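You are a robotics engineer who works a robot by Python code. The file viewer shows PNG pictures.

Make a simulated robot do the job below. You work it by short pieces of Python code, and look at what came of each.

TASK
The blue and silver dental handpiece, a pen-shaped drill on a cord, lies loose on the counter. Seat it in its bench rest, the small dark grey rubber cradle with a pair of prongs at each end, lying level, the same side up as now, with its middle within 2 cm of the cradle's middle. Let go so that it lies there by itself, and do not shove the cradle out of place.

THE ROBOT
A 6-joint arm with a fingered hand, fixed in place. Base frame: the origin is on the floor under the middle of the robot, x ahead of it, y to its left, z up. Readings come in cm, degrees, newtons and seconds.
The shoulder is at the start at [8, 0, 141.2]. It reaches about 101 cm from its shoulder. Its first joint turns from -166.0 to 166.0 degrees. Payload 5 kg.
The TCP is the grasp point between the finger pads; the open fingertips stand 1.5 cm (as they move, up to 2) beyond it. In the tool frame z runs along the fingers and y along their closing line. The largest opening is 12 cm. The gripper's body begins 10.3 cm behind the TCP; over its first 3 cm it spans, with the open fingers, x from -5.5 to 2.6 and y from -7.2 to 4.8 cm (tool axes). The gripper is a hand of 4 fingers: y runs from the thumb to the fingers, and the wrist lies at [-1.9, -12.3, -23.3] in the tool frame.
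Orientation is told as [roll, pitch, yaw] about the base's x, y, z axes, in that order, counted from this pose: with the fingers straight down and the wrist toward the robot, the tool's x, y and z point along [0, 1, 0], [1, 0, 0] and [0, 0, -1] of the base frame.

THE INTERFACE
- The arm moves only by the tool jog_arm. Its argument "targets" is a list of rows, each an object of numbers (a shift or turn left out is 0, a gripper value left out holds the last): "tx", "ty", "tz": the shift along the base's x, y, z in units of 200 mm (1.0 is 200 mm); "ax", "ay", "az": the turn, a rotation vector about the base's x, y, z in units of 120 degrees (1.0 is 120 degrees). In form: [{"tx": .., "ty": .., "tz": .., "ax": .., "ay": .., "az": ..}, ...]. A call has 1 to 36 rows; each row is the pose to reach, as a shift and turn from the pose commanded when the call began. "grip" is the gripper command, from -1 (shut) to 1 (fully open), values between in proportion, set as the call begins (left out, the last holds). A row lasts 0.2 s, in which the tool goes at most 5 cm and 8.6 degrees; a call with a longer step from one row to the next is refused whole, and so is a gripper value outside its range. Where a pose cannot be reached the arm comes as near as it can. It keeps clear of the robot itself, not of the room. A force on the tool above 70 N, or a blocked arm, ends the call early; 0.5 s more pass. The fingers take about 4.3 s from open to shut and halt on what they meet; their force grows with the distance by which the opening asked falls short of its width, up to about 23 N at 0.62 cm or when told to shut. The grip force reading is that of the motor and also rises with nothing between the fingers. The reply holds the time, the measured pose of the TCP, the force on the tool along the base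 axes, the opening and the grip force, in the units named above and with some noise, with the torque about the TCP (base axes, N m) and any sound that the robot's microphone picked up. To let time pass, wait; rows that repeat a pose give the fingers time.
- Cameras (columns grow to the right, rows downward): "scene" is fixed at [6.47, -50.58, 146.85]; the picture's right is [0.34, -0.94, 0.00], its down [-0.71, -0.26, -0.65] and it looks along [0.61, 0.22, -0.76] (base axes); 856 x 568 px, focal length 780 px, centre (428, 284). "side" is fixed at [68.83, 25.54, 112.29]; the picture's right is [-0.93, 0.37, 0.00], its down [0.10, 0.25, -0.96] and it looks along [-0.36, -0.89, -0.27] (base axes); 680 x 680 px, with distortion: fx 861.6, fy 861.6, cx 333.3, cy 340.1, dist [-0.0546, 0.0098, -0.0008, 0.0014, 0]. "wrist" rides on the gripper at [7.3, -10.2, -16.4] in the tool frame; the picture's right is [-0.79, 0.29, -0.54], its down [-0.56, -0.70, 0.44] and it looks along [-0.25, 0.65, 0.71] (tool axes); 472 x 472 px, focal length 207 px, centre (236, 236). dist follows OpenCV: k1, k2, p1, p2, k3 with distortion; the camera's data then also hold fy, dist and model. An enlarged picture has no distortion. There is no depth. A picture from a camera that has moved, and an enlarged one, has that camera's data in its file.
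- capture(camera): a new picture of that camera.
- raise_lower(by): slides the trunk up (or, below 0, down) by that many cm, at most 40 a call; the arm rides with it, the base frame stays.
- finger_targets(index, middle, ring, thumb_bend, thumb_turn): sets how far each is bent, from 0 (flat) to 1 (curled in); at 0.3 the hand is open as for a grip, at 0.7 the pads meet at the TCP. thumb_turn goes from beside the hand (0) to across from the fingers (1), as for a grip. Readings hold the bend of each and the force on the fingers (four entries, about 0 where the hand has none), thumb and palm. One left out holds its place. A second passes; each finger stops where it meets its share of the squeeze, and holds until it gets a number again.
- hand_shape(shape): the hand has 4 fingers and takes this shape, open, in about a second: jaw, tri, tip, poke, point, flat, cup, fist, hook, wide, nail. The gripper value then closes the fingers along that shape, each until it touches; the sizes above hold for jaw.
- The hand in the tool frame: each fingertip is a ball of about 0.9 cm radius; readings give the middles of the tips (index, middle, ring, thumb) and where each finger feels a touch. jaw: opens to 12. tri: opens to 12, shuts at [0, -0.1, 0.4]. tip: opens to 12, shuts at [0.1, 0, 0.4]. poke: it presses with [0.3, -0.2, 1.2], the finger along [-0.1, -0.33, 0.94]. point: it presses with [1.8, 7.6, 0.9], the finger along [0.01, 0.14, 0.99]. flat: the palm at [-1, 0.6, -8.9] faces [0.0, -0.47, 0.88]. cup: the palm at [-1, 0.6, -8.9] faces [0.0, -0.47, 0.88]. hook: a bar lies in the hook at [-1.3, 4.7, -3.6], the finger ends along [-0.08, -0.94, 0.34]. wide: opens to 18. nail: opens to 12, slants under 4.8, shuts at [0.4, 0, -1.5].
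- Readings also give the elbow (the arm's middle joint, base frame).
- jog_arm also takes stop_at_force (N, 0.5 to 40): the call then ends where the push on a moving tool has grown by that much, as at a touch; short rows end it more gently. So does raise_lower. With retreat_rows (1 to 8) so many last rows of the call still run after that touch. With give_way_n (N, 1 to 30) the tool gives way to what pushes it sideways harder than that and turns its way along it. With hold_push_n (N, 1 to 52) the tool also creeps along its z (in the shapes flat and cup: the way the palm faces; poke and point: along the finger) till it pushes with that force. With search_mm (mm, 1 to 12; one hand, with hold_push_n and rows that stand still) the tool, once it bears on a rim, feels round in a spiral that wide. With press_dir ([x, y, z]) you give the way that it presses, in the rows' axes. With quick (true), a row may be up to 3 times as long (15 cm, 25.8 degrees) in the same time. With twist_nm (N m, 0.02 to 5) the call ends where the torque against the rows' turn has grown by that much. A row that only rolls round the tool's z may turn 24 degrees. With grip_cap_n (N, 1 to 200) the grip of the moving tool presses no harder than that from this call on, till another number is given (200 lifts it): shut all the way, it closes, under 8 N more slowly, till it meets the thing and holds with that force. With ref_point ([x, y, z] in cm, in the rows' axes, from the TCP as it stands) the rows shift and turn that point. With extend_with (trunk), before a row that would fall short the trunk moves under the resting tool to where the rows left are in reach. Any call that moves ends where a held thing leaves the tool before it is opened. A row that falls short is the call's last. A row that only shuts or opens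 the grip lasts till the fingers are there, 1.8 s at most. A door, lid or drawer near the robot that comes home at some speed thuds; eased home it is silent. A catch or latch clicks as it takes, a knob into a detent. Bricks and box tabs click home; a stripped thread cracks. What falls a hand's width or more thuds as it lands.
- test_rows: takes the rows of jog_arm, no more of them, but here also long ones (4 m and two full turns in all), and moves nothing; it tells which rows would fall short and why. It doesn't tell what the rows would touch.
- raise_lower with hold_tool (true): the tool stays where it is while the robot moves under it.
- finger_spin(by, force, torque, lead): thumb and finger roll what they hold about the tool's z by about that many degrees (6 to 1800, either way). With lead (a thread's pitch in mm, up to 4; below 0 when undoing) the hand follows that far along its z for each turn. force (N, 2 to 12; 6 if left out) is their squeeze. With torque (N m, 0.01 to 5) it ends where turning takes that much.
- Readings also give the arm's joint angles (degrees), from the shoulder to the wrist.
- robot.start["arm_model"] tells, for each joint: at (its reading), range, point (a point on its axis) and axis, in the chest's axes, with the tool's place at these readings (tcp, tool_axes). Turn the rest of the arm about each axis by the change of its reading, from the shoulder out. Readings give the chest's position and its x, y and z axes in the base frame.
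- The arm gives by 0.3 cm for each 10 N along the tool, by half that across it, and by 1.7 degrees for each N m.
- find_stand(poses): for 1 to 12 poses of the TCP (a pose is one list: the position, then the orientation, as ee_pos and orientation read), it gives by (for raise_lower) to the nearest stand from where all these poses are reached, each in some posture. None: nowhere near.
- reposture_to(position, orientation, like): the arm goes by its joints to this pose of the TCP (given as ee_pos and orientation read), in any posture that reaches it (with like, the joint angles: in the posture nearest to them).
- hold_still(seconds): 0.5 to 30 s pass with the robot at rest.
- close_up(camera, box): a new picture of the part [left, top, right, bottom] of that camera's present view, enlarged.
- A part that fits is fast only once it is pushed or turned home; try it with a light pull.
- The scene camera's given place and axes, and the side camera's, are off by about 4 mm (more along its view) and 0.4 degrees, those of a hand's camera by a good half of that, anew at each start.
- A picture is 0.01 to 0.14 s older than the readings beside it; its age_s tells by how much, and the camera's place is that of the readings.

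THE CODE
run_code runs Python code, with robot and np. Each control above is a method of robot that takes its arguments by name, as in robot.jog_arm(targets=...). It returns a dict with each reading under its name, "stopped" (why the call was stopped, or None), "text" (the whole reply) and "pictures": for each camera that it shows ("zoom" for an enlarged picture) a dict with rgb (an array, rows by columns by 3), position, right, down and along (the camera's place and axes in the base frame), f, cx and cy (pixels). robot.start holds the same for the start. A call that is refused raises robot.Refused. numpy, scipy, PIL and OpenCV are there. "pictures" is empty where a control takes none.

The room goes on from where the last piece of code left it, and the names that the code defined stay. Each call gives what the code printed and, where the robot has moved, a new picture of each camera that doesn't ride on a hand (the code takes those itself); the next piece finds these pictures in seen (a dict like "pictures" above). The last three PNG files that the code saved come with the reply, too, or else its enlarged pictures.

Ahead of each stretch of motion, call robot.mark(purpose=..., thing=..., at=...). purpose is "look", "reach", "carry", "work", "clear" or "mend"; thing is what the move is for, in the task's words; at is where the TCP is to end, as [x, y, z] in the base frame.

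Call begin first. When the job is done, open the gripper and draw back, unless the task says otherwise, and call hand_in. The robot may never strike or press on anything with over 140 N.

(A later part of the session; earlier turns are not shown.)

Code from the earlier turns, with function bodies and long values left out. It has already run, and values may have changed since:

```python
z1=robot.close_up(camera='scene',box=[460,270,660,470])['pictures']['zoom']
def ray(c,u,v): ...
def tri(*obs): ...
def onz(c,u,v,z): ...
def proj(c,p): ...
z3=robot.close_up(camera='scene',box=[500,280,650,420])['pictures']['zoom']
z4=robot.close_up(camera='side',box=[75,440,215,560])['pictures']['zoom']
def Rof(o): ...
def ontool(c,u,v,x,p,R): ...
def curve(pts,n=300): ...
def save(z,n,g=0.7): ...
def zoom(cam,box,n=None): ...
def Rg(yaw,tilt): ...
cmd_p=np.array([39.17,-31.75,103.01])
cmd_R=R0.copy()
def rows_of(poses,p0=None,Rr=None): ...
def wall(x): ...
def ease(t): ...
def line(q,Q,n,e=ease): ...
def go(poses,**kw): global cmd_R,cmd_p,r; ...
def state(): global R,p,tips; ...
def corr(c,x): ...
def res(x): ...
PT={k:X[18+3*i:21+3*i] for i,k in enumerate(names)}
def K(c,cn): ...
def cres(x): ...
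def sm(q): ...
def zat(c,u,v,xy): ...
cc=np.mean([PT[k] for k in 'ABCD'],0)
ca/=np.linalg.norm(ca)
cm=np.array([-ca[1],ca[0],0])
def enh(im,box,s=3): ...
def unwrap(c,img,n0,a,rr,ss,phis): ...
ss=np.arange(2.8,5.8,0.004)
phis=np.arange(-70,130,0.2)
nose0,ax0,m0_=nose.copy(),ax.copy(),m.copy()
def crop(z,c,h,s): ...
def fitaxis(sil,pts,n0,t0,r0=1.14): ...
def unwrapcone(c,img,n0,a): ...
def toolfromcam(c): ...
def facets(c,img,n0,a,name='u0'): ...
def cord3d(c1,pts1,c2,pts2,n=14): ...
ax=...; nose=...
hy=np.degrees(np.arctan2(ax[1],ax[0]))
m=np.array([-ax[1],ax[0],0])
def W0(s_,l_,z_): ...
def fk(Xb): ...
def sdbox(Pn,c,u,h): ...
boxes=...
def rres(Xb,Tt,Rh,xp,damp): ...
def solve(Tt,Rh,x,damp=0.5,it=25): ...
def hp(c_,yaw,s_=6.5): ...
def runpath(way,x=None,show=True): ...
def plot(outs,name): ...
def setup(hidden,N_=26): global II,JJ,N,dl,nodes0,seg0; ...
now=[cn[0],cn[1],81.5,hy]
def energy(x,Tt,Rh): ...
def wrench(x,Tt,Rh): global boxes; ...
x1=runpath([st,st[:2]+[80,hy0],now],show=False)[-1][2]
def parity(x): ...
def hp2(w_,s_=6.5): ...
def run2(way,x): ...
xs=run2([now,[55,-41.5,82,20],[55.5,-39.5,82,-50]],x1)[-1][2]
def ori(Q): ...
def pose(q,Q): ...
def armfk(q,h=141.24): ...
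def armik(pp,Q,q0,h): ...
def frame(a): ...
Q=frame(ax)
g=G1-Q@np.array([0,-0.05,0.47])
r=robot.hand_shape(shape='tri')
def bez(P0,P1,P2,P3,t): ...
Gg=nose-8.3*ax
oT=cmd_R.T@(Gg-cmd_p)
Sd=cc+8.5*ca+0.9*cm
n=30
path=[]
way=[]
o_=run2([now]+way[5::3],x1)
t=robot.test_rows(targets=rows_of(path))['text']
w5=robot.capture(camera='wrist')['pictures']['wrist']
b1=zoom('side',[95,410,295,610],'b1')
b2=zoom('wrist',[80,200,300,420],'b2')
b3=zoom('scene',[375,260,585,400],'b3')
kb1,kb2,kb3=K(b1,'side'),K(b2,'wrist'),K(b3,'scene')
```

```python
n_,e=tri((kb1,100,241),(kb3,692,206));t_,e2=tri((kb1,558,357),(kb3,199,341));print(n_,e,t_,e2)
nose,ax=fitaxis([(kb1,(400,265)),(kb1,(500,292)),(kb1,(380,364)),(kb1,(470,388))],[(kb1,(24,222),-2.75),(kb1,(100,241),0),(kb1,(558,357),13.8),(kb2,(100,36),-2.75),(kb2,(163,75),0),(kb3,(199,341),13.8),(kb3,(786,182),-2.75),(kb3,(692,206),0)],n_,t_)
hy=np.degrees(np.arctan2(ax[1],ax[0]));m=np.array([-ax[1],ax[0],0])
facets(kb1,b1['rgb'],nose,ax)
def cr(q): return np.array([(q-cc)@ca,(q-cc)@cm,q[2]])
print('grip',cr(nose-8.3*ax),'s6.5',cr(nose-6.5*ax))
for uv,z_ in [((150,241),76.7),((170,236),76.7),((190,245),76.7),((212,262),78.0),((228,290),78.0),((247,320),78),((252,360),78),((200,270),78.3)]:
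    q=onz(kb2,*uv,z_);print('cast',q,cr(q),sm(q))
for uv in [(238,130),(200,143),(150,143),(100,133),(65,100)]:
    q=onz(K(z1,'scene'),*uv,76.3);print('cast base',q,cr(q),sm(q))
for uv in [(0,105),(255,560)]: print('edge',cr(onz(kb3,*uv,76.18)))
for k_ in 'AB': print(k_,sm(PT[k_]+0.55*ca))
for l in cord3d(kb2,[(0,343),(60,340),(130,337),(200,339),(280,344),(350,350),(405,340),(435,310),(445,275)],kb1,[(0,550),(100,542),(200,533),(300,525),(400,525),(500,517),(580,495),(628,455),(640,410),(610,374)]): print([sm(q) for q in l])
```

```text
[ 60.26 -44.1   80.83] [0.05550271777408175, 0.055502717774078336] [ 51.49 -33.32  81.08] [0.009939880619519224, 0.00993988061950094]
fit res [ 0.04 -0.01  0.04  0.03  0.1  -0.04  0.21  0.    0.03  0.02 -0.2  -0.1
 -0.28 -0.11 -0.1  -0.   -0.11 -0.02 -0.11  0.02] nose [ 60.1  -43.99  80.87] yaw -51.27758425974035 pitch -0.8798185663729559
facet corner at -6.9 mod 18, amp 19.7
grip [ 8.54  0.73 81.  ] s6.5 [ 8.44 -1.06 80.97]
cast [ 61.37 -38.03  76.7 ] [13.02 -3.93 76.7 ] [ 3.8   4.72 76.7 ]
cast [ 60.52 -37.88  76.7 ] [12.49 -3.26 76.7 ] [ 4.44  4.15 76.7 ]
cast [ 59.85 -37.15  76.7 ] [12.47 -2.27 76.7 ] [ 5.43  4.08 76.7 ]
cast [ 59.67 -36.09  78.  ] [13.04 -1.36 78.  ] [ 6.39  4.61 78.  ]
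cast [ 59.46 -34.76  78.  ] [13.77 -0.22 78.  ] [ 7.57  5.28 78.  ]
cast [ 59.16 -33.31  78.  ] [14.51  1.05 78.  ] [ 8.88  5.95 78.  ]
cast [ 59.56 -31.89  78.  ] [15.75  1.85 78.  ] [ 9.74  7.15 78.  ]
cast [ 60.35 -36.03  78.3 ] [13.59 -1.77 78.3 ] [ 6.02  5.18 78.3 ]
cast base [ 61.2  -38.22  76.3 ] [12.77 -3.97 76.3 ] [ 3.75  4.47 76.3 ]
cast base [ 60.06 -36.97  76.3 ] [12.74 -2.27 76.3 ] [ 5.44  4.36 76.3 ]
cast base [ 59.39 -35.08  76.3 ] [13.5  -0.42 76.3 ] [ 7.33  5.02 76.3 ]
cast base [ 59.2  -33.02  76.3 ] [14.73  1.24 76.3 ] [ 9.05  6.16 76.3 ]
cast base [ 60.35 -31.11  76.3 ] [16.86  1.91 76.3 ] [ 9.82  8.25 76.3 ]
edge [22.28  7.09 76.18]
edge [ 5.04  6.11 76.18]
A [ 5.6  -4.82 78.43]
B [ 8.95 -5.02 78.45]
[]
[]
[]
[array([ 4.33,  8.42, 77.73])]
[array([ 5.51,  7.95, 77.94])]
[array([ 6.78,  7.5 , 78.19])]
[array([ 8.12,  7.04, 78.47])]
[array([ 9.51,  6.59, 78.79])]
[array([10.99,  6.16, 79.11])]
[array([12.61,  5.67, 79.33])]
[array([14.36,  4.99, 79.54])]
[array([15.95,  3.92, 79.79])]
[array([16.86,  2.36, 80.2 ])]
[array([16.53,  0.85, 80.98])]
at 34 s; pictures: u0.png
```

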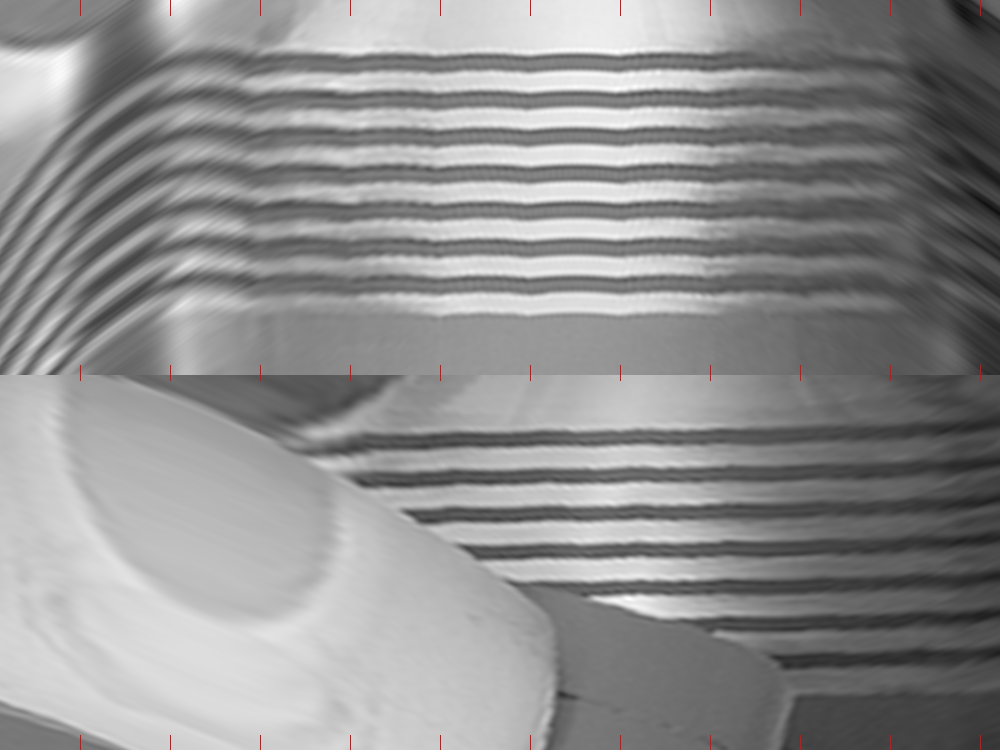

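```python
nose=(n_+nose)/2+0.5*(n_-nose)*0.6;ax=(n_-t_)/np.linalg.norm(n_-t_);hy=np.degrees(np.arctan2(ax[1],ax[0]));m=np.array([-ax[1],ax[0],0])
kz1=K(z1,'scene');castP=[]
for uv in [(238,130),(220,141),(200,143),(175,144),(150,143),(125,139),(100,133),(80,120),(65,100)]:
    q=onz(kz1,*uv,76.3);castP+= [q,q+[0,0,0.7]]
for uv in [(228,118),(210,115)]: castP.append(onz(kz1,*uv,77.4))
for uv in [(195,103),(183,108),(157,105),(135,102),(116,98),(97,93),(80,83)]: castP.append(onz(kz1,*uv,78.35))
castP=np.array(castP)
def handS(gap):
    d=(gap-3.25)/2;S=[]
    for x_,DIP,PIP in ((1.12,(3.6,-1.06),(4.6,-4.1)),(-1.15,(4.26,-0.7),(6.25,-3.7))):
        S.append((x_,2.5+d,0.5,0.95))
        for dx in (-0.6,0,0.6): S+= [(x_+dx,DIP[0]+d,DIP[1],0.95),(x_+dx,PIP[0]+d*.6,PIP[1],1.0)]
    S+=[(0,-2.64-d,0.3,1.05),(0,-3.85-d,-2.1,1.2)]
    return np.array(S)
def clear(q,Qh,gap):
    S=handS(gap);Pw=q+(S[:,:3]-[0,-0.1,0.45])@Qh.T
    dc=(np.linalg.norm(Pw[:,None]-castP,axis=-1).min(1)-S[:,3]).min()
    dk=min((sdbox(Pw,*b)-S[:,3]).min() for b in [boxes[1]]+boxes[4:])
    return dc,dk
for yaw in (-40,-45,-51,-57):
  for cm_ in (1,2,2.5,3,3.5):
    best=None
    for ca_ in np.arange(7.5,10.5,0.1):
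        q=cc+ca_*ca+cm_*cm;q[2]=77.33;a_=np.array([np.cos(np.radians(yaw)),np.sin(np.radians(yaw)),0])
        c1_=clear(q,Rg(yaw-90,0),3.1);c2_=clear(q+1.7*a_+[0,0,0.12],Rg(yaw+90,4),3.2)
        v=min(c1_+c2_)
        if best is None or v>best[0]: best=(v,ca_)+c1_+c2_
    print(yaw,cm_,np.array(best))
```

```text
-40 1 [-0.22  9.7   1.01  0.7  -0.22  1.6 ]
-40 2 [-0.27  8.6   2.23 -0.23 -0.27  0.95]
-40 2.5 [-0.14  8.6   2.53 -0.14 -0.14  0.96]
-40 3 [0.12 8.5  2.9  0.12 0.18 0.7 ]
-40 3.5 [0.44 8.4  3.28 0.48 0.44 0.55]
-45 1 [-0.13  9.9   0.76  1.05 -0.13  1.64]
-45 2 [-0.2  10.3   0.98  1.37 -0.2   2.23]
-45 2.5 [-0.01  8.5   2.38  0.03 -0.01  0.64]
-45 3 [0.27 8.3  2.83 0.27 0.28 0.37]
-45 3.5 [0.43 8.5  2.99 0.48 0.43 0.49]
-51 1 [-0.12  9.8   0.67  1.04 -0.12  1.48]
-51 2 [-0.07  8.4   1.97 -0.04 -0.07  0.52]
-51 2.5 [0.13 8.3  2.32 0.17 0.13 0.29]
-51 3 [0.3  8.5  2.45 0.34 0.3  0.37]
-51 3.5 [0.35 8.6  2.69 0.43 0.35 0.44]
-57 1 [-0.05  8.6   1.23 -0.05 -0.02  0.62]
-57 2 [0.19 8.4  1.8  0.19 0.2  0.29]
-57 2.5 [0.19 8.5  2.   0.2  0.19 0.29]
-57 3 [0.25 8.6  2.19 0.3  0.25 0.35]
-57 3.5 [0.42 8.7  2.42 0.42 0.49 0.45]
at 34 s; pictures: none, as the robot has not moved
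```

```python
Gg=nose-8.3*ax;Sd=cc+8.5*ca+3.0*cm;Sd[2]=77.31;D=Sd-Gg;print(D)
n=10;path=[]
for i in range(1,n+1):
    t=i/n;a=ease(min(1,t/0.6));b=0.3*t+0.7*ease(t);path.append((cmd_p+D*np.array([a,a,b]),cmd_R))
robot.mark(purpose='carry',thing='dental handpiece',at=[float(v) for v in path[-1][0]])
go(path+[path[-1]]*2,stop_at_force=4);state()
b1=zoom('side',[110,450,330,670],'b1')
b3=zoom('scene',[355,280,585,440],'b3')
kb1,kb3=K(b1,'side'),K(b3,'scene')
for s_ in (-2.75,0,13.8): print(proj(kb1,nose+D-s_*ax),proj(kb3,nose+D-s_*ax))
for k_ in 'AB': print(k_,proj(kb1,PT[k_]),proj(kb3,PT[k_]))
```

```text
[-1.61  1.79 -3.68]
t: 36.8
ee_pos: [53.21, -35.69, 77.81]
orientation: [0.1, 0.3, -140.9]
ft_force: [0.1, 0.3, -1.3]
mean force: [0.58, -0.08, -1.45]
torque: [0.01, -0.02, -0.02]
finger_gap: 1.83
grasp_force: 19.9
shape: tri
bend: [0.64, 0.64, 1.0, 0.63, 1.0]
finger forces: [8.9, 10.2, 0.0, 0.0, 19.3, 0.1]
fingertips: [[1.21, 1.85, 0.52], [-1.08, 1.61, 0.51], [-3.27, -0.5, -7.8], [0.03, -2.05, 0.25]]
touch: [[1.24, 1.13, 0.48], [-1.09, 1.12, 0.49], -, [0.06, -1.26, 0.29]]
joint angles: [26.3, 34.8, 0.0, 46.8, -33.3, -97.4, 114.8]
elbow: [31.84, -11.61, 110.07]
joints allow a turn about the tool's z of: [20.0, -200.0]
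trunk travel left (down, up): [-69.1, 14.9]
chest position: [-0.02, -0.01, 141.24]
chest axes: [[1.0, 0.0, -0.0002], [0.0, 1.0, 0.0002], [0.0002, -0.0002, 1.0]]
stopped: None cmd [ 53.09 -35.56  77.79]
[ 52.41 213.14] [693.55 182.72]
[126.84 233.89] [613.18 205.51]
[544.09 350.26] [191.81 325.  ]
A [335.46 145.82] [583.65 346.29]
B [434.39 168.12] [480.09 382.88]
at 37 s; pictures: scene, side, b1.png, b3.png
```

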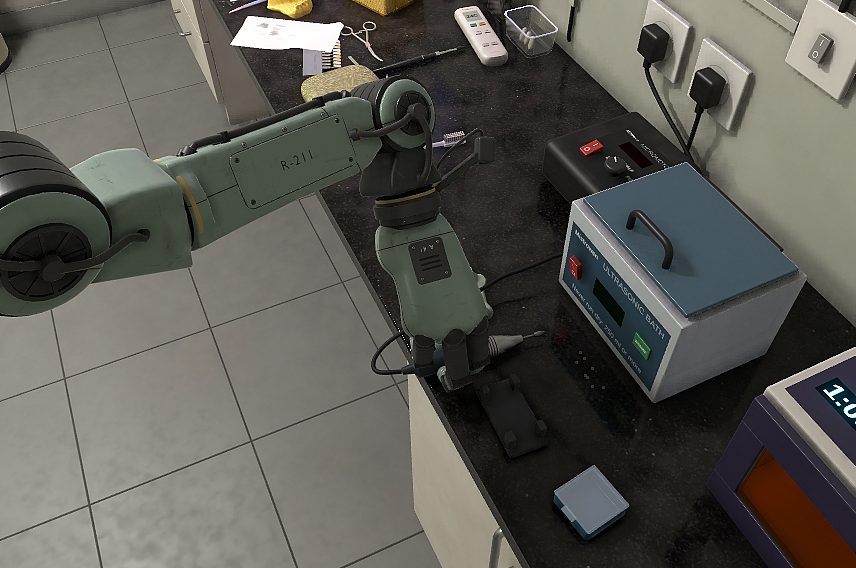

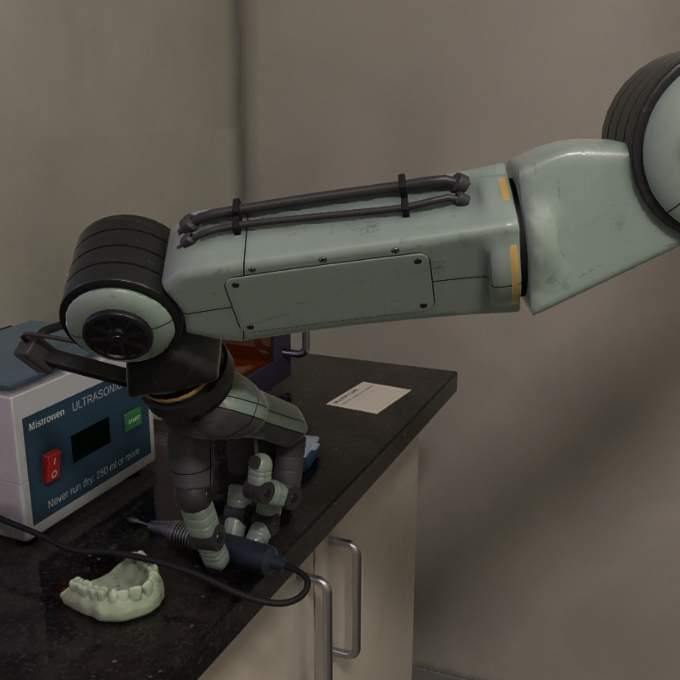

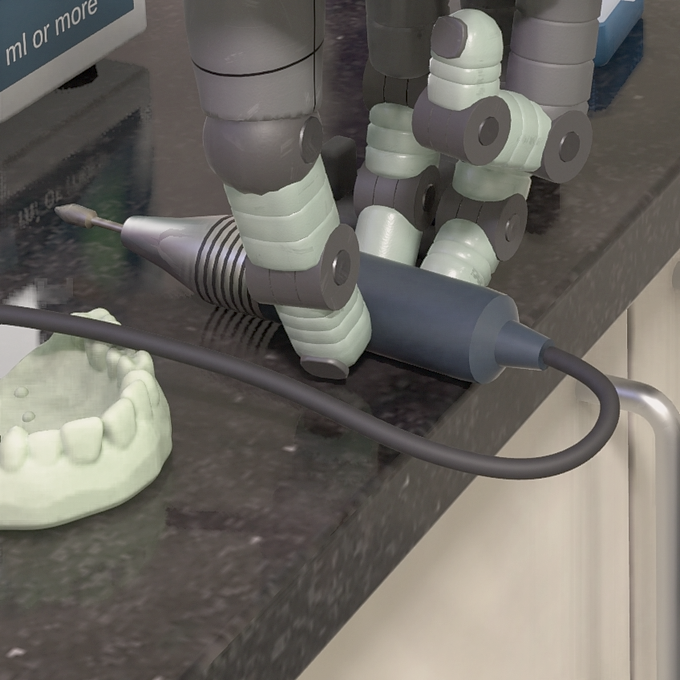

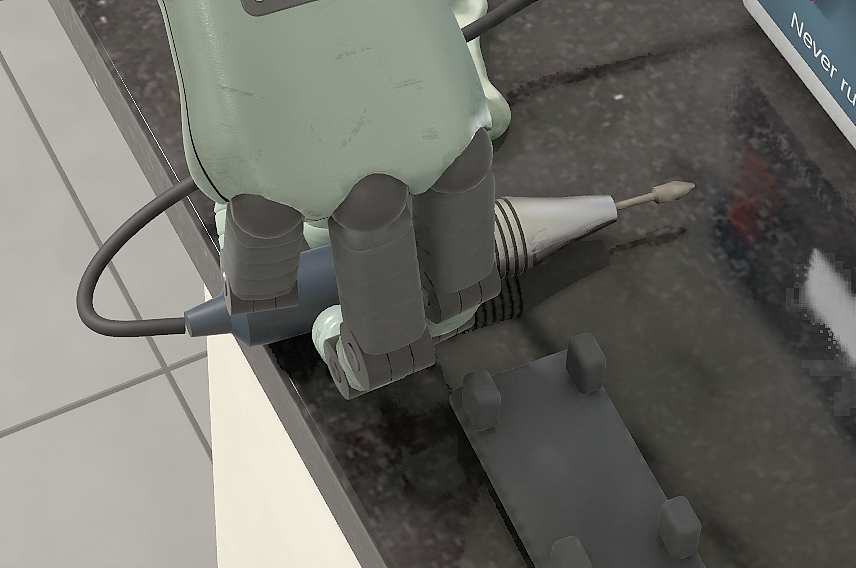

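```python
q=cmd_p+[0,0,-0.16]
go([(q,cmd_R)]*3)
robot.mark(purpose='clear',thing='dental handpiece',at=[float(v) for v in cmd_p+[0,0,6]])
go([(cmd_p,cmd_R)]*2,grip=-0.47);state()
b1=zoom('side',[110,450,330,670],'b1')
b3=zoom('scene',[355,280,585,440],'b3')
```

```text
t: 37.5
ee_pos: [53.14, -35.57, 77.64]
orientation: [0.2, 0.3, -140.9]
ft_force: [-0.8, 0.0, 1.5]
mean force: [0.12, 0.15, 1.2]
torque: [0.03, -0.04, -0.05]
finger_gap: 1.83
grasp_force: 20.0
shape: tri
bend: [0.64, 0.64, 1.0, 0.63, 1.0]
finger forces: [9.3, 10.3, 0.0, 0.0, 19.4, 0.1]
fingertips: [[1.21, 1.85, 0.52], [-1.08, 1.61, 0.51], [-3.27, -0.5, -7.8], [0.03, -2.05, 0.25]]
touch: [[1.12, 1.05, 0.5], [-1.19, 1.11, 0.46], -, [0.11, -1.33, 0.32]]
joint angles: [26.3, 34.9, 0.0, 46.6, -33.2, -97.2, 114.9]
elbow: [31.88, -11.7, 110.03]
joints allow a turn about the tool's z of: [20.0, -200.0]
trunk travel left (down, up): [-69.1, 14.9]
chest position: [-0.06, 0.01, 141.24]
chest axes: [[1.0, 0.0, 0.0], [0.0, 1.0, 0.0001], [0.0, -0.0001, 1.0]]
stopped: None cmd [ 53.09 -35.56  77.63]
t: 39.1
ee_pos: [53.18, -35.55, 77.59]
orientation: [0.1, 0.3, -140.9]
ft_force: [-0.4, -0.8, -0.5]
mean force: [-0.05, 0.02, 0.68]
torque: [-0.03, 0.02, 0.0]
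finger_gap: 3.29
grasp_force: 0.0
shape: tri
bend: [0.59, 0.59, 0.95, 0.58, 1.0]
finger forces: [0.0, 0.0, 0.0, 0.0, 0.0, 0.1]
fingertips: [[1.01, 2.57, 0.54], [-1.06, 2.48, 0.46], [-3.26, -0.89, -6.53], [0.06, -2.69, 0.27]]
joint angles: [26.3, 35.0, 0.0, 46.2, -33.3, -97.0, 115.0]
elbow: [32.08, -11.68, 110.15]
joints allow a turn about the tool's z of: [20.0, -200.0]
trunk travel left (down, up): [-69.1, 14.9]
chest position: [-0.04, -0.0, 141.24]
chest axes: [[1.0, 0.0, -0.0001], [0.0, 1.0, 0.0001], [0.0001, -0.0001, 1.0]]
stopped: None cmd [ 53.09 -35.56  77.63]
at 39 s; pictures: scene, side, b1.png, b3.png
```

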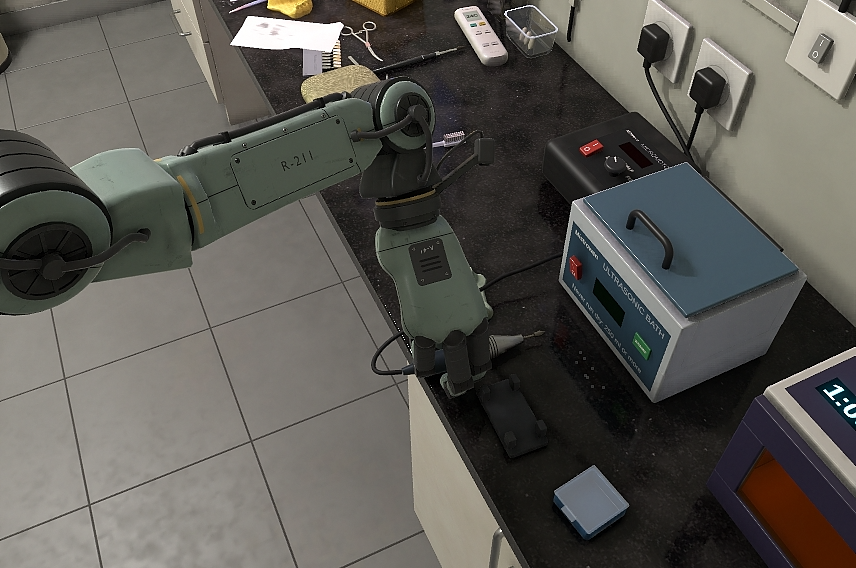

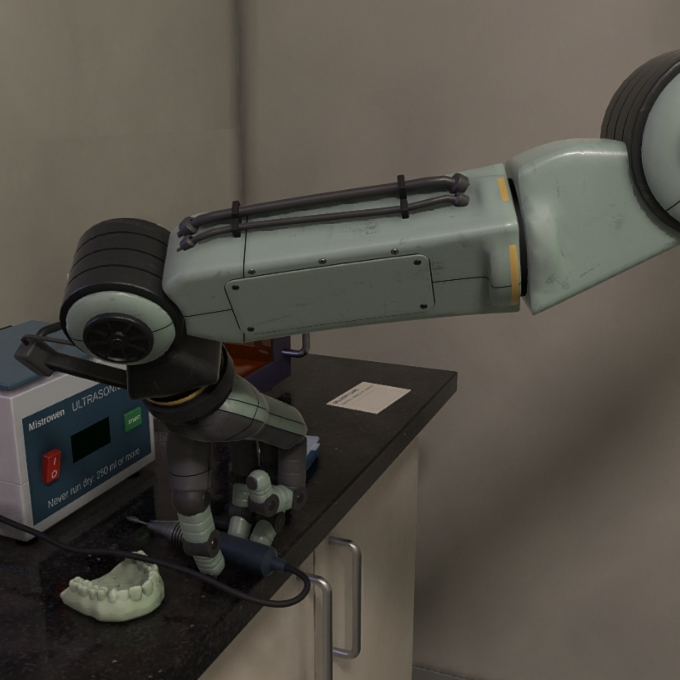

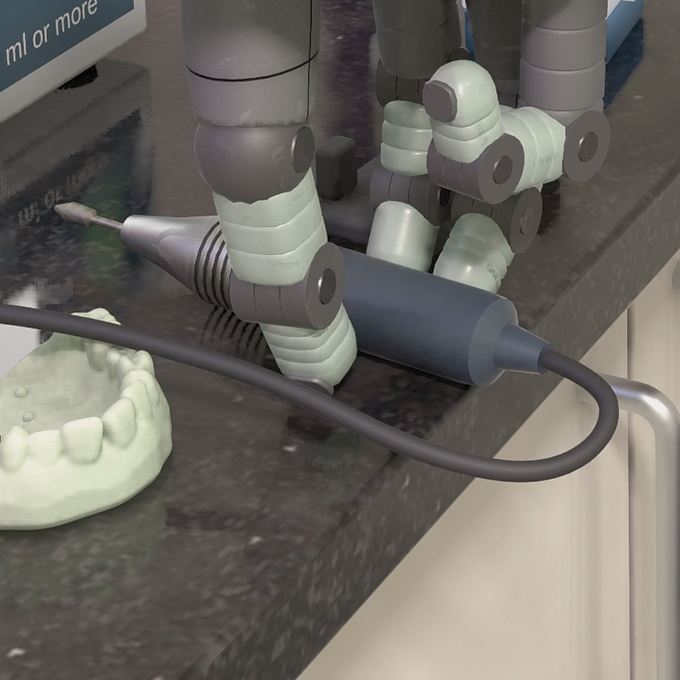

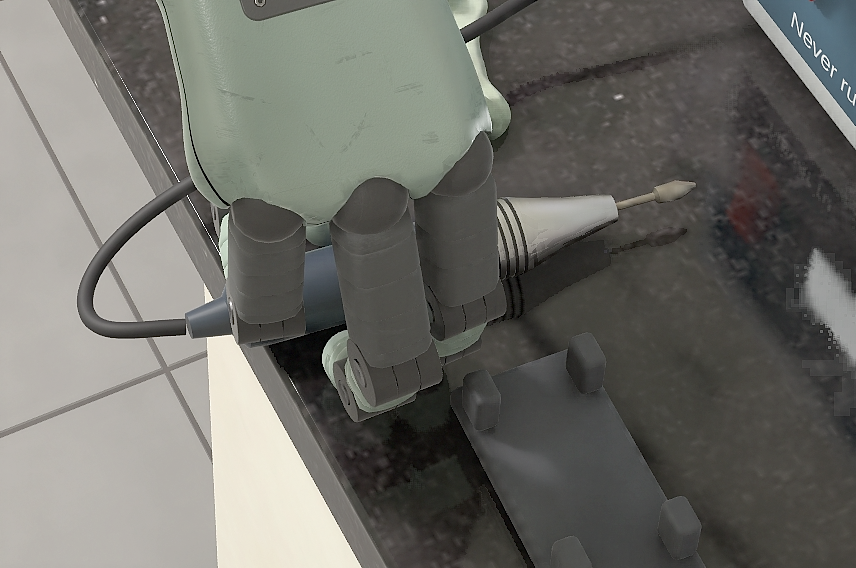

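```python
kb1,kb3=K(b1,'side'),K(b3,'scene')
n_,e=tri((kb1,127,231),(kb3,615,206));t_,e2=tri((kb1,546,358),(kb3,189,326));print(n_,e,t_,e2)
nose=n_;ax=(n_-t_)/np.linalg.norm(n_-t_);hy=np.degrees(np.arctan2(ax[1],ax[0]));m=np.array([-ax[1],ax[0],0]);print(hy)
G2=nose-6.7*ax;Q=Rg(hy+90,5);g=G2+[0,0,0.15]-Q@np.array([0,-0.07,0.45]);pre=g+[0,0,3.6]
n=30;path=[];y0=-141.
for i in range(1,n+1):
    t=i/n;u=np.clip((t-0.1)/0.9,0,1);u=0.55*u+0.45*ease(u)
    c_=cmd_p+(pre-cmd_p)*u;c_[2]=cmd_p[2]+(82.8-cmd_p[2])*ease(min(1,t/0.17))+(pre[2]-82.8)*ease(np.clip((t-0.75)/0.25,0,1))
    path.append((c_,Rg(y0+(hy+90-y0)*u,5*u)))
t=robot.test_rows(targets=rows_of(path+[(g,Q)]))['text'];print(t);assert t.startswith('every row')
robot.mark(purpose='reach',thing='dental handpiece',at=[float(v) for v in g])
go(path);state()
for w in tips: print(sm(w))
b1=zoom('side',[95,440,325,670],'b1')
b2=zoom('wrist',[90,130,350,390],'b2')
b3=zoom('scene',[355,255,585,415],'b3')
kb1,kb2,kb3=K(b1,'side'),K(b2,'wrist'),K(b3,'scene')
for w in tips: print(proj(kb1,w),proj(kb2,w),proj(kb3,w))
for s_ in (-2.75,0,13.8): print(proj(kb1,nose-s_*ax),proj(kb2,nose-s_*ax),proj(kb3,nose-s_*ax))
```

```text
[ 58.59 -42.35  77.21] [0.015446672087353971, 0.015446672087334964] [ 49.92 -31.47  77.26] [0.013984226915732359, 0.013984226915731417]
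-51.452866480482925
every row is in reach
fingertips at the last pose, as now bent (base frame): [[55.8, -34.7, 77.5], [57.2, -36.4, 77.5], [55.5, -40.5, 84.3], [52.4, -38.8, 77.3]]
t: 45.5
ee_pos: [54.45, -37.03, 81.28]
orientation: [0.0, -5.0, 38.6]
ft_force: [0.1, 0.2, -0.3]
torque: [0.02, -0.02, -0.02]
finger_gap: 3.29
grasp_force: 0.1
shape: tri
bend: [0.59, 0.59, 0.95, 0.58, 1.0]
finger forces: [0.0, 0.0, 0.0, 0.1, 0.1, 0.0]
fingertips: [[1.01, 2.57, 0.54], [-1.06, 2.48, 0.46], [-3.27, -0.83, -6.51], [0.06, -2.69, 0.27]]
joint angles: [52.4, 34.6, 0.0, 51.4, 42.0, -87.5, -93.5]
elbow: [24.19, -20.95, 109.88]
joints allow a turn about the tool's z of: [200.0, -20.0]
trunk travel left (down, up): [-69.1, 14.9]
chest position: [-0.02, -0.04, 141.24]
chest axes: [[1.0, 0.0, -0.0002], [0.0, 1.0, 0.0005], [0.0002, -0.0005, 1.0]]
stopped: None cmd [ 54.44 -37.09  81.44]
[ 7.77  2.69 80.97]
[ 5.7   2.59 81.04]
[ 3.51 -1.31 87.69]
[ 6.81 -2.58 80.78]
[313.73 232.77] [253.98 232.52] [352.76 219.8 ]
[254.81 211.12] [281.65 251.51] [418.35 203.03]
[271.28 -78.97] [395.69 286.9 ] [550.49 136.48]
[402.61 155.8 ] [239.62 321.67] [444.99 349.88]
[ 95.46 228.89] [337.1  368.71] [696.12 271.72]
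[166.06 250.25] [306.18 350.19] [615.17 294.62]
[562.23 370.14] [120.23 238.81] [192.22 414.26]
at 46 s; pictures: scene, side, b1.png, b2.png, b3.png
```

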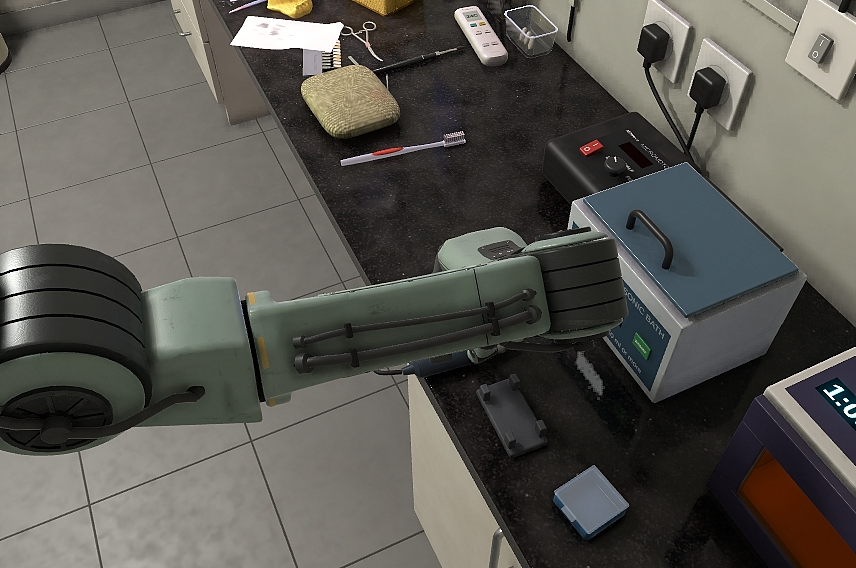

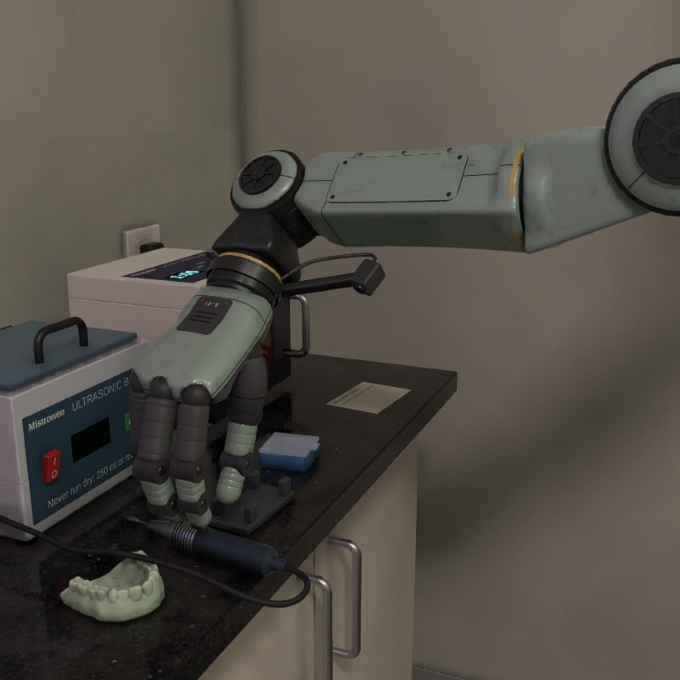

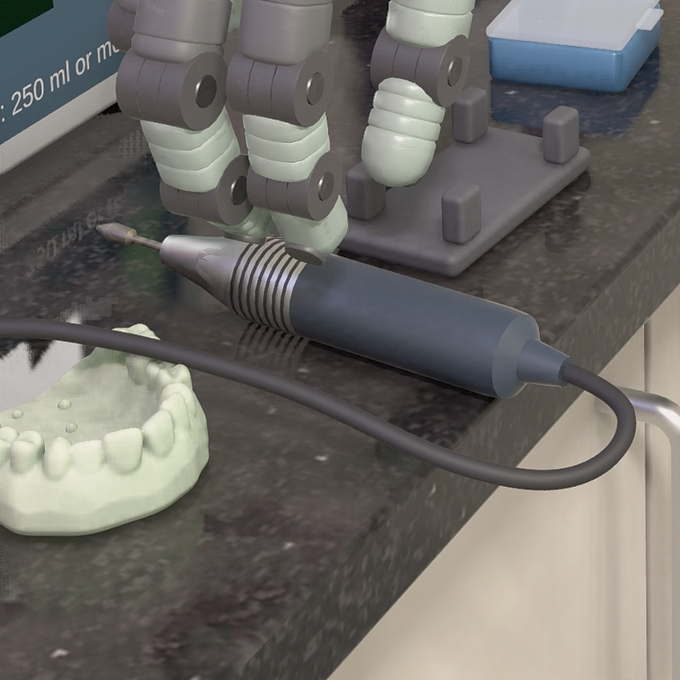

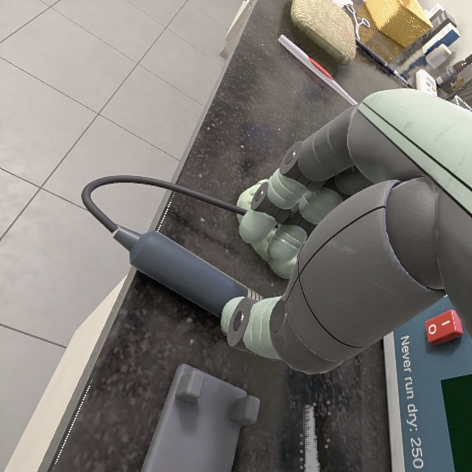

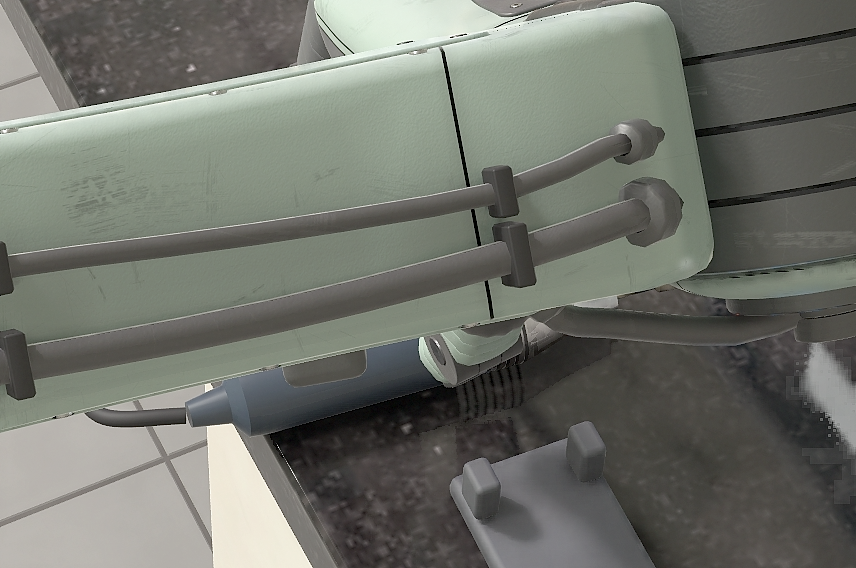

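```python
facets(kb1,b1['rgb'],nose,ax)
for l in cord3d(kb2,[(243,211),(215,201),(185,191),(155,183),(125,179),(100,182)],kb1,[(0,330),(60,330),(130,344),(200,362),(270,385),(340,412),(410,447),(470,472),(530,480),(590,466),(622,430)],10): print([sm(q) for q in l])
d1=zoom('scene',[530,450,672,545],'d1');d2=zoom('side',[235,400,348,513],'d2')
```

```text
facet corner at 7.4 mod 18, amp 26.8
[array([ 8.05,  5.99, 78.45])]
[array([ 9.19,  5.77, 78.26])]
[array([10.28,  5.58, 78.06])]
[array([11.34,  5.42, 77.8 ])]
[array([12.37,  5.28, 77.49])]
[array([13.36,  5.09, 77.2 ])]
[array([14.34,  4.8 , 76.95])]
[array([15.25,  4.34, 76.82])]
[array([16.04,  3.68, 76.78])]
[array([16.65,  2.76, 76.92])]
at 46 s; pictures: u0.png, d1.png, d2.png
```

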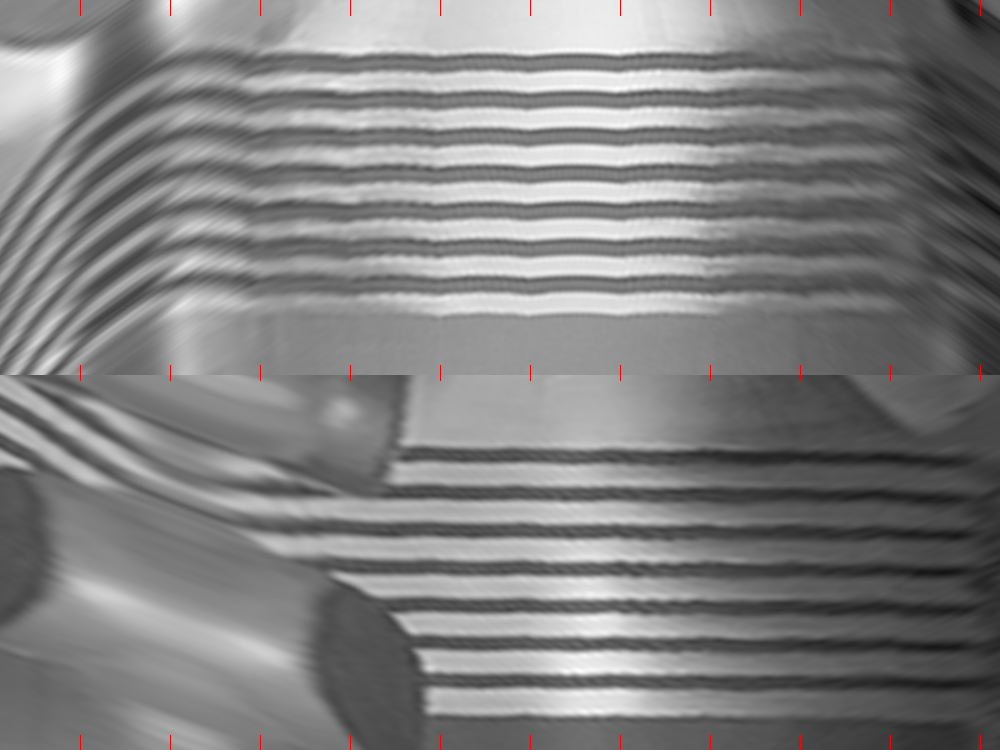

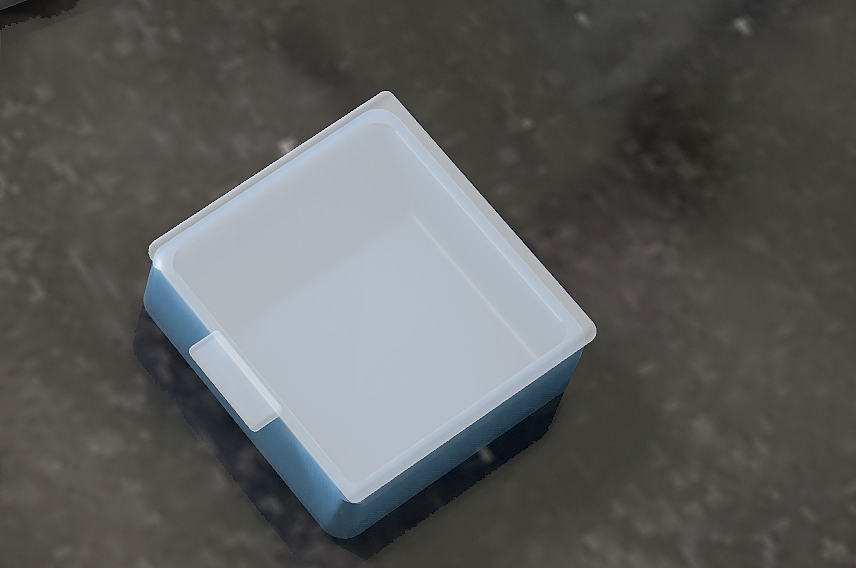

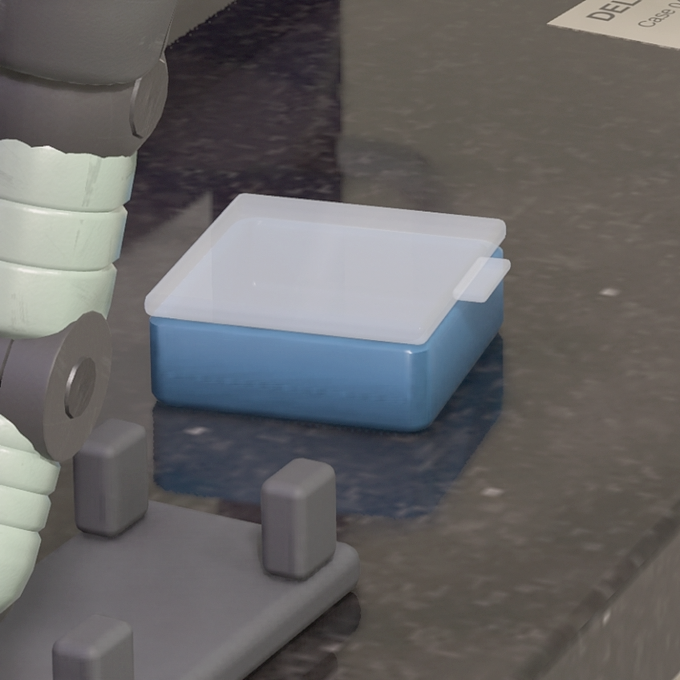

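```python
bx=[tri((K(d1,'scene'),*a),(K(d2,'side'),*b)) for a,b in [((386,91),(146,305)),((149,249),(424,337))]]
for q,e in bx: print(cr(q),e)
e1=zoom('side',[122,480,235,593],'e1');e2=zoom('side',[205,510,318,623],'e2')
```

```text
[-8.72 -4.54 77.95] [0.01111952666345002, 0.011119526663444602]
[-9.7   0.27 77.91] [0.013438664598564994, 0.013438664598560851]
at 46 s; pictures: e1.png, e2.png
```

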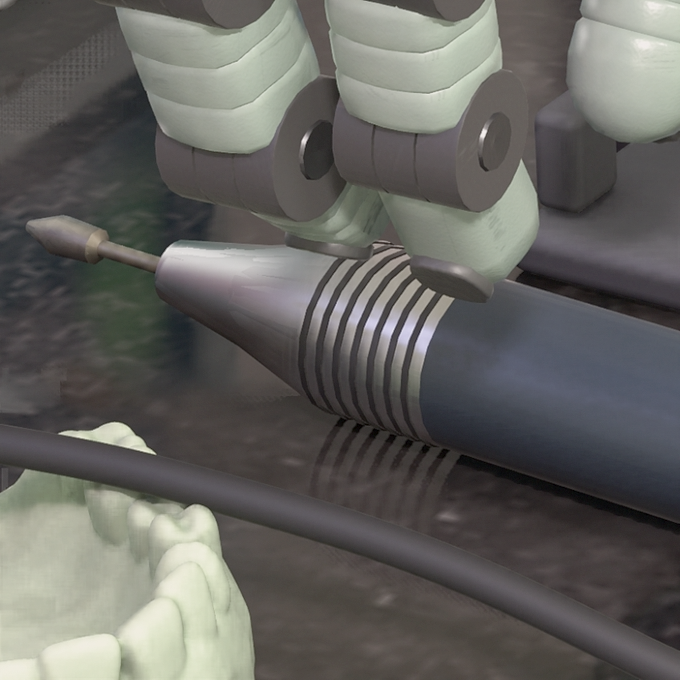

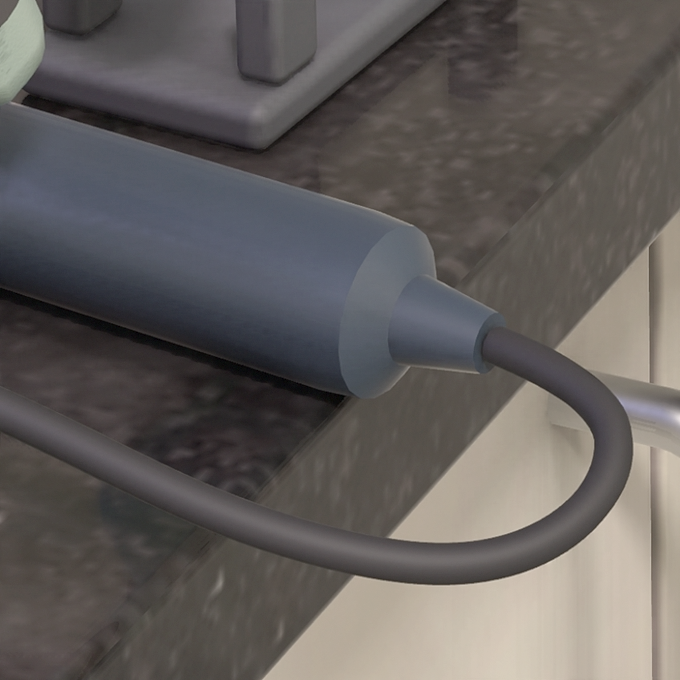

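```python
ke1,ke2=K(e1,'side'),K(e2,'side')
nose,ax=fitaxis([(ke1,(520,279)),(ke1,(675,325)),(ke1,(450,448)),(ke1,(675,520)),(ke2,(150,143)),(ke2,(310,192)),(ke2,(100,322)),(ke2,(250,370))],[(ke1,(27,227),-2.75),(ke1,(167,267),0),(ke2,(489,343),13.8),(kb3,(189,414),13.8),(kb3,(615.2,294.6),0)],nose,nose-13.8*ax,1.18)
hy=np.degrees(np.arctan2(ax[1],ax[0]));m=np.array([-ax[1],ax[0],0])
def facets2(c,img,n0,a,lo,hi):
    U1=unwrap(c,img,n0,a,1.21,ss,phis)
    sel=(ss>3.3)&(ss<5.35);w=np.hanning(sel.sum())[:,None];V=U1[sel]/U1[sel].mean(0)-1
    sh=-np.unwrap(np.angle((V*w*np.exp(-2j*np.pi*ss[sel]/0.296)[:,None]).sum(0)))*0.296/2/np.pi
    k=(phis>=lo)&(phis<hi);h_=sh[k]-np.polyval(np.polyfit(phis[k],sh[k],3),phis[k]);z=(h_*np.exp(2j*np.pi*phis[k]/18)).mean()
    print('corner',round(np.degrees(np.angle(z))/20,1),'amp',round(abs(z)*1e4,1),'rms',round(h_.std()*1e4,1))
facets2(ke1,e1['rgb'],nose,ax,40,130);facets2(K(z4,'side'),z4['rgb'],nose0,ax0,0,90);facets2(K(z3,'scene'),z3['rgb'],nose0,ax0,-15,75)
```

```text
fit res [ 0.07  0.08  0.    0.    0.02  0.    0.06  0.06  0.   -0.04  0.06  0.02
 -0.05 -0.02  0.04  0.01 -0.05 -0.02] nose [ 58.55 -42.31  77.28] yaw -51.52694904131714 pitch 0.0939062564462394
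corner -8.1 amp 30.6 rms 57.9
corner -0.2 amp 46.5 rms 73.8
corner -6.9 amp 15.9 rms 42.9
at 46 s; pictures: none, as the robot has not moved
```

```python
def rollfit(x0,n0,yaw,pitch,obs_,rolls):
    a_=np.array([np.cos(np.radians(yaw))*np.cos(np.radians(pitch)),np.sin(np.radians(yaw))*np.cos(np.radians(pitch)),np.sin(np.radians(pitch))]);m_=np.array([-a_[1],a_[0],0])
    ob=np.array([np.r_[(n0-s_*a_+l_*m_)[:2],z_] for s_,l_,z_ in obs_])
    for ro in rolls:
        Tt,Rh=hp2(np.r_[n0-6.5*a_,yaw,ro,pitch]);x=solve(Tt,Rh,x0,1.0,30);x=solve(Tt,Rh,x,0.3,30);x=solve(Tt,Rh,x,0.02,80)
        cv_=curve(fk(x[None])[0][0],800)[400:];d=np.array([cv_[np.argmin(np.linalg.norm(cv_-q,axis=1))]-q for q in ob]);print(ro,'dz',d[:,2],'xy',np.linalg.norm(d[:,:2],axis=1).mean().round(2))
print('after drop');rollfit(x1,np.array([55.9,-37.53,77.06]),79.4,-5.1,[(s_,l_,z_+77.35) for s_,l_,z_ in [(15.5,.35,.97),(16.13,0.73,0.84),(16.43,1.36,0.53),(16.38,2.03,0.11),(16.02,2.64,-0.24),(15.43,3.08,-0.49),(14.7,3.32,-0.69),(13.92,3.38,-0.88)]],(-31.4,-13.4,4.6,22.6,40.6))
print('hover');rollfit(xs,np.array([60.2,-44.05,80.85]),-51.2,-1,[(8.12,7.04,78.47),(10.99,6.16,79.11),(12.61,5.67,79.33),(14.36,4.99,79.54),(15.95,3.92,79.79),(16.86,2.36,80.2)],(-27,-9,9,27,45))
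print('now');rollfit(xs,nose,hy,0,[(8.05,5.99,78.45),(10.28,5.58,78.06),(12.37,5.28,77.49),(14.34,4.8,76.95),(15.25,4.34,76.82),(16.04,3.68,76.78),(16.65,2.76,76.92)],(-27,-9,9,27,45))
```

```text
after drop
-31.4 dz [0.27 0.52 0.95 1.48 1.97 2.39 2.77 3.1 ] xy 0.41
-13.4 dz [0.18 0.32 0.59 0.87 1.   1.01 0.97 0.93] xy 0.3
4.6 dz [0.01 0.03 0.21 0.48 0.72 0.91 1.13 1.41] xy 0.22
22.6 dz [-0.11 -0.21 -0.16 -0.06  0.05  0.17  0.38  0.67] xy 0.11
40.6 dz [-0.21 -0.37 -0.44 -0.5  -0.52 -0.46 -0.24  0.07] xy 0.29
hover
-27 dz [2.2  2.16 2.25 2.27 2.03 1.41] xy 0.45
-9 dz [0.95 0.86 0.91 0.94 0.89 0.68] xy 0.41
9 dz [ 0.55  0.18  0.09 -0.01 -0.06 -0.04] xy 0.25
27 dz [ 0.16 -0.48 -0.7  -0.91 -0.94 -0.68] xy 0.28
45 dz [ 0.07 -0.76 -1.12 -1.48 -1.61 -1.06] xy 0.74
now
-27 dz [0.11 0.5  1.01 1.37 1.35 1.21 0.89] xy 0.26
-9 dz [-0.07  0.11  0.39  0.6   0.58  0.49  0.29] xy 0.18
9 dz [-0.17 -0.21 -0.15 -0.1  -0.16 -0.22 -0.32] xy 0.3
27 dz [-0.19 -0.28 -0.26 -0.24 -0.29 -0.33 -0.41] xy 0.37
45 dz [-0.26 -0.35 -0.34 -0.29 -0.32 -0.36 -0.41] xy 0.35
at 46 s; pictures: none, as the robot has not moved
```

```python
G2=nose-6.55*ax;Q=Rg(hy+90,5);g=G2+[0,0,0.17]-Q@np.array([0,-0.07,0.45]);print(g,clear(G2+[0,0,0.17],Q,3.3))
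go(line(g,Q,7),stop_at_force=5);state()
for w in tips: print(sm(w))
assert r['stopped'] is None and max(r['finger forces'])<1
go([(cmd_p,cmd_R)]*2,grip=-1,grip_cap_n=22);state()
for w in tips: print(sm(w))
e1=zoom('side',[122,480,235,593],'e1')
b1=zoom('side',[95,440,325,670],'b1')
b2=zoom('wrist',[90,130,350,390],'b2')
b3=zoom('scene',[355,255,585,415])
```

```text
[ 54.5  -37.16  77.89] (np.float64(0.29648423748963193), np.float64(0.2600529747305147))
t: 47.5
ee_pos: [54.49, -37.16, 77.96]
orientation: [0.0, -5.0, 38.5]
ft_force: [-0.4, -0.4, 0.3]
torque: [-0.03, 0.03, 0.01]
finger_gap: 3.29
grasp_force: 0.0
shape: tri
bend: [0.59, 0.59, 0.95, 0.58, 1.0]
finger forces: [0.1, 0.0, 0.1, 0.1, 0.1, 0.1]
fingertips: [[1.01, 2.57, 0.54], [-1.06, 2.48, 0.46], [-3.27, -0.83, -6.51], [0.06, -2.69, 0.27]]
joint angles: [52.4, 37.0, 0.0, 41.0, 42.5, -81.6, -98.7]
elbow: [24.91, -21.82, 111.02]
joints allow a turn about the tool's z of: [190.0, -10.0]
trunk travel left (down, up): [-69.1, 14.9]
chest position: [-0.04, -0.01, 141.24]
chest axes: [[1.0, 0.0, -0.0001], [0.0, 1.0, 0.0002], [0.0001, -0.0002, 1.0]]
stopped: None cmd [ 54.5  -37.16  77.89]
[ 7.57  2.63 77.65]
[ 5.5   2.53 77.72]
[ 3.28 -1.37 84.37]
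[ 6.62 -2.63 77.46]
t: 49.2
ee_pos: [54.51, -37.18, 77.95]
orientation: [-0.1, -5.0, 38.5]
ft_force: [0.3, -0.2, 0.2]
mean force: [-0.07, 0.01, 0.16]
torque: [-0.03, -0.01, -0.03]
finger_gap: 1.92
grasp_force: 22.1
shape: tri
bend: [0.64, 0.65, 1.0, 0.63, 1.0]
finger forces: [10.7, 9.3, 0.2, 0.1, 19.7, 0.0]
fingertips: [[1.17, 1.66, 0.52], [-1.11, 1.7, 0.39], [-3.36, -0.78, -7.42], [-0.01, -2.03, 0.33]]
touch: [[1.11, 1.1, 0.39], [-1.17, 1.08, 0.34], -, [-0.08, -1.28, 0.45]]
joint angles: [52.4, 36.9, 0.0, 41.0, 42.5, -81.5, -98.7]
elbow: [24.69, -21.61, 110.81]
joints allow a turn about the tool's z of: [190.0, -10.0]
trunk travel left (down, up): [-69.1, 14.9]
chest position: [-0.03, -0.02, 141.24]
chest axes: [[1.0, 0.0, -0.0001], [0.0, 1.0, 0.0003], [0.0001, -0.0003, 1.0]]
stopped: None cmd [ 54.5  -37.16  77.89]
[ 7.7   1.72 77.57]
[ 5.42  1.75 77.71]
[ 3.17 -1.4  85.28]
[ 6.52 -1.97 77.44]
at 49 s; pictures: scene, side, e1.png, b1.png, b2.png
```

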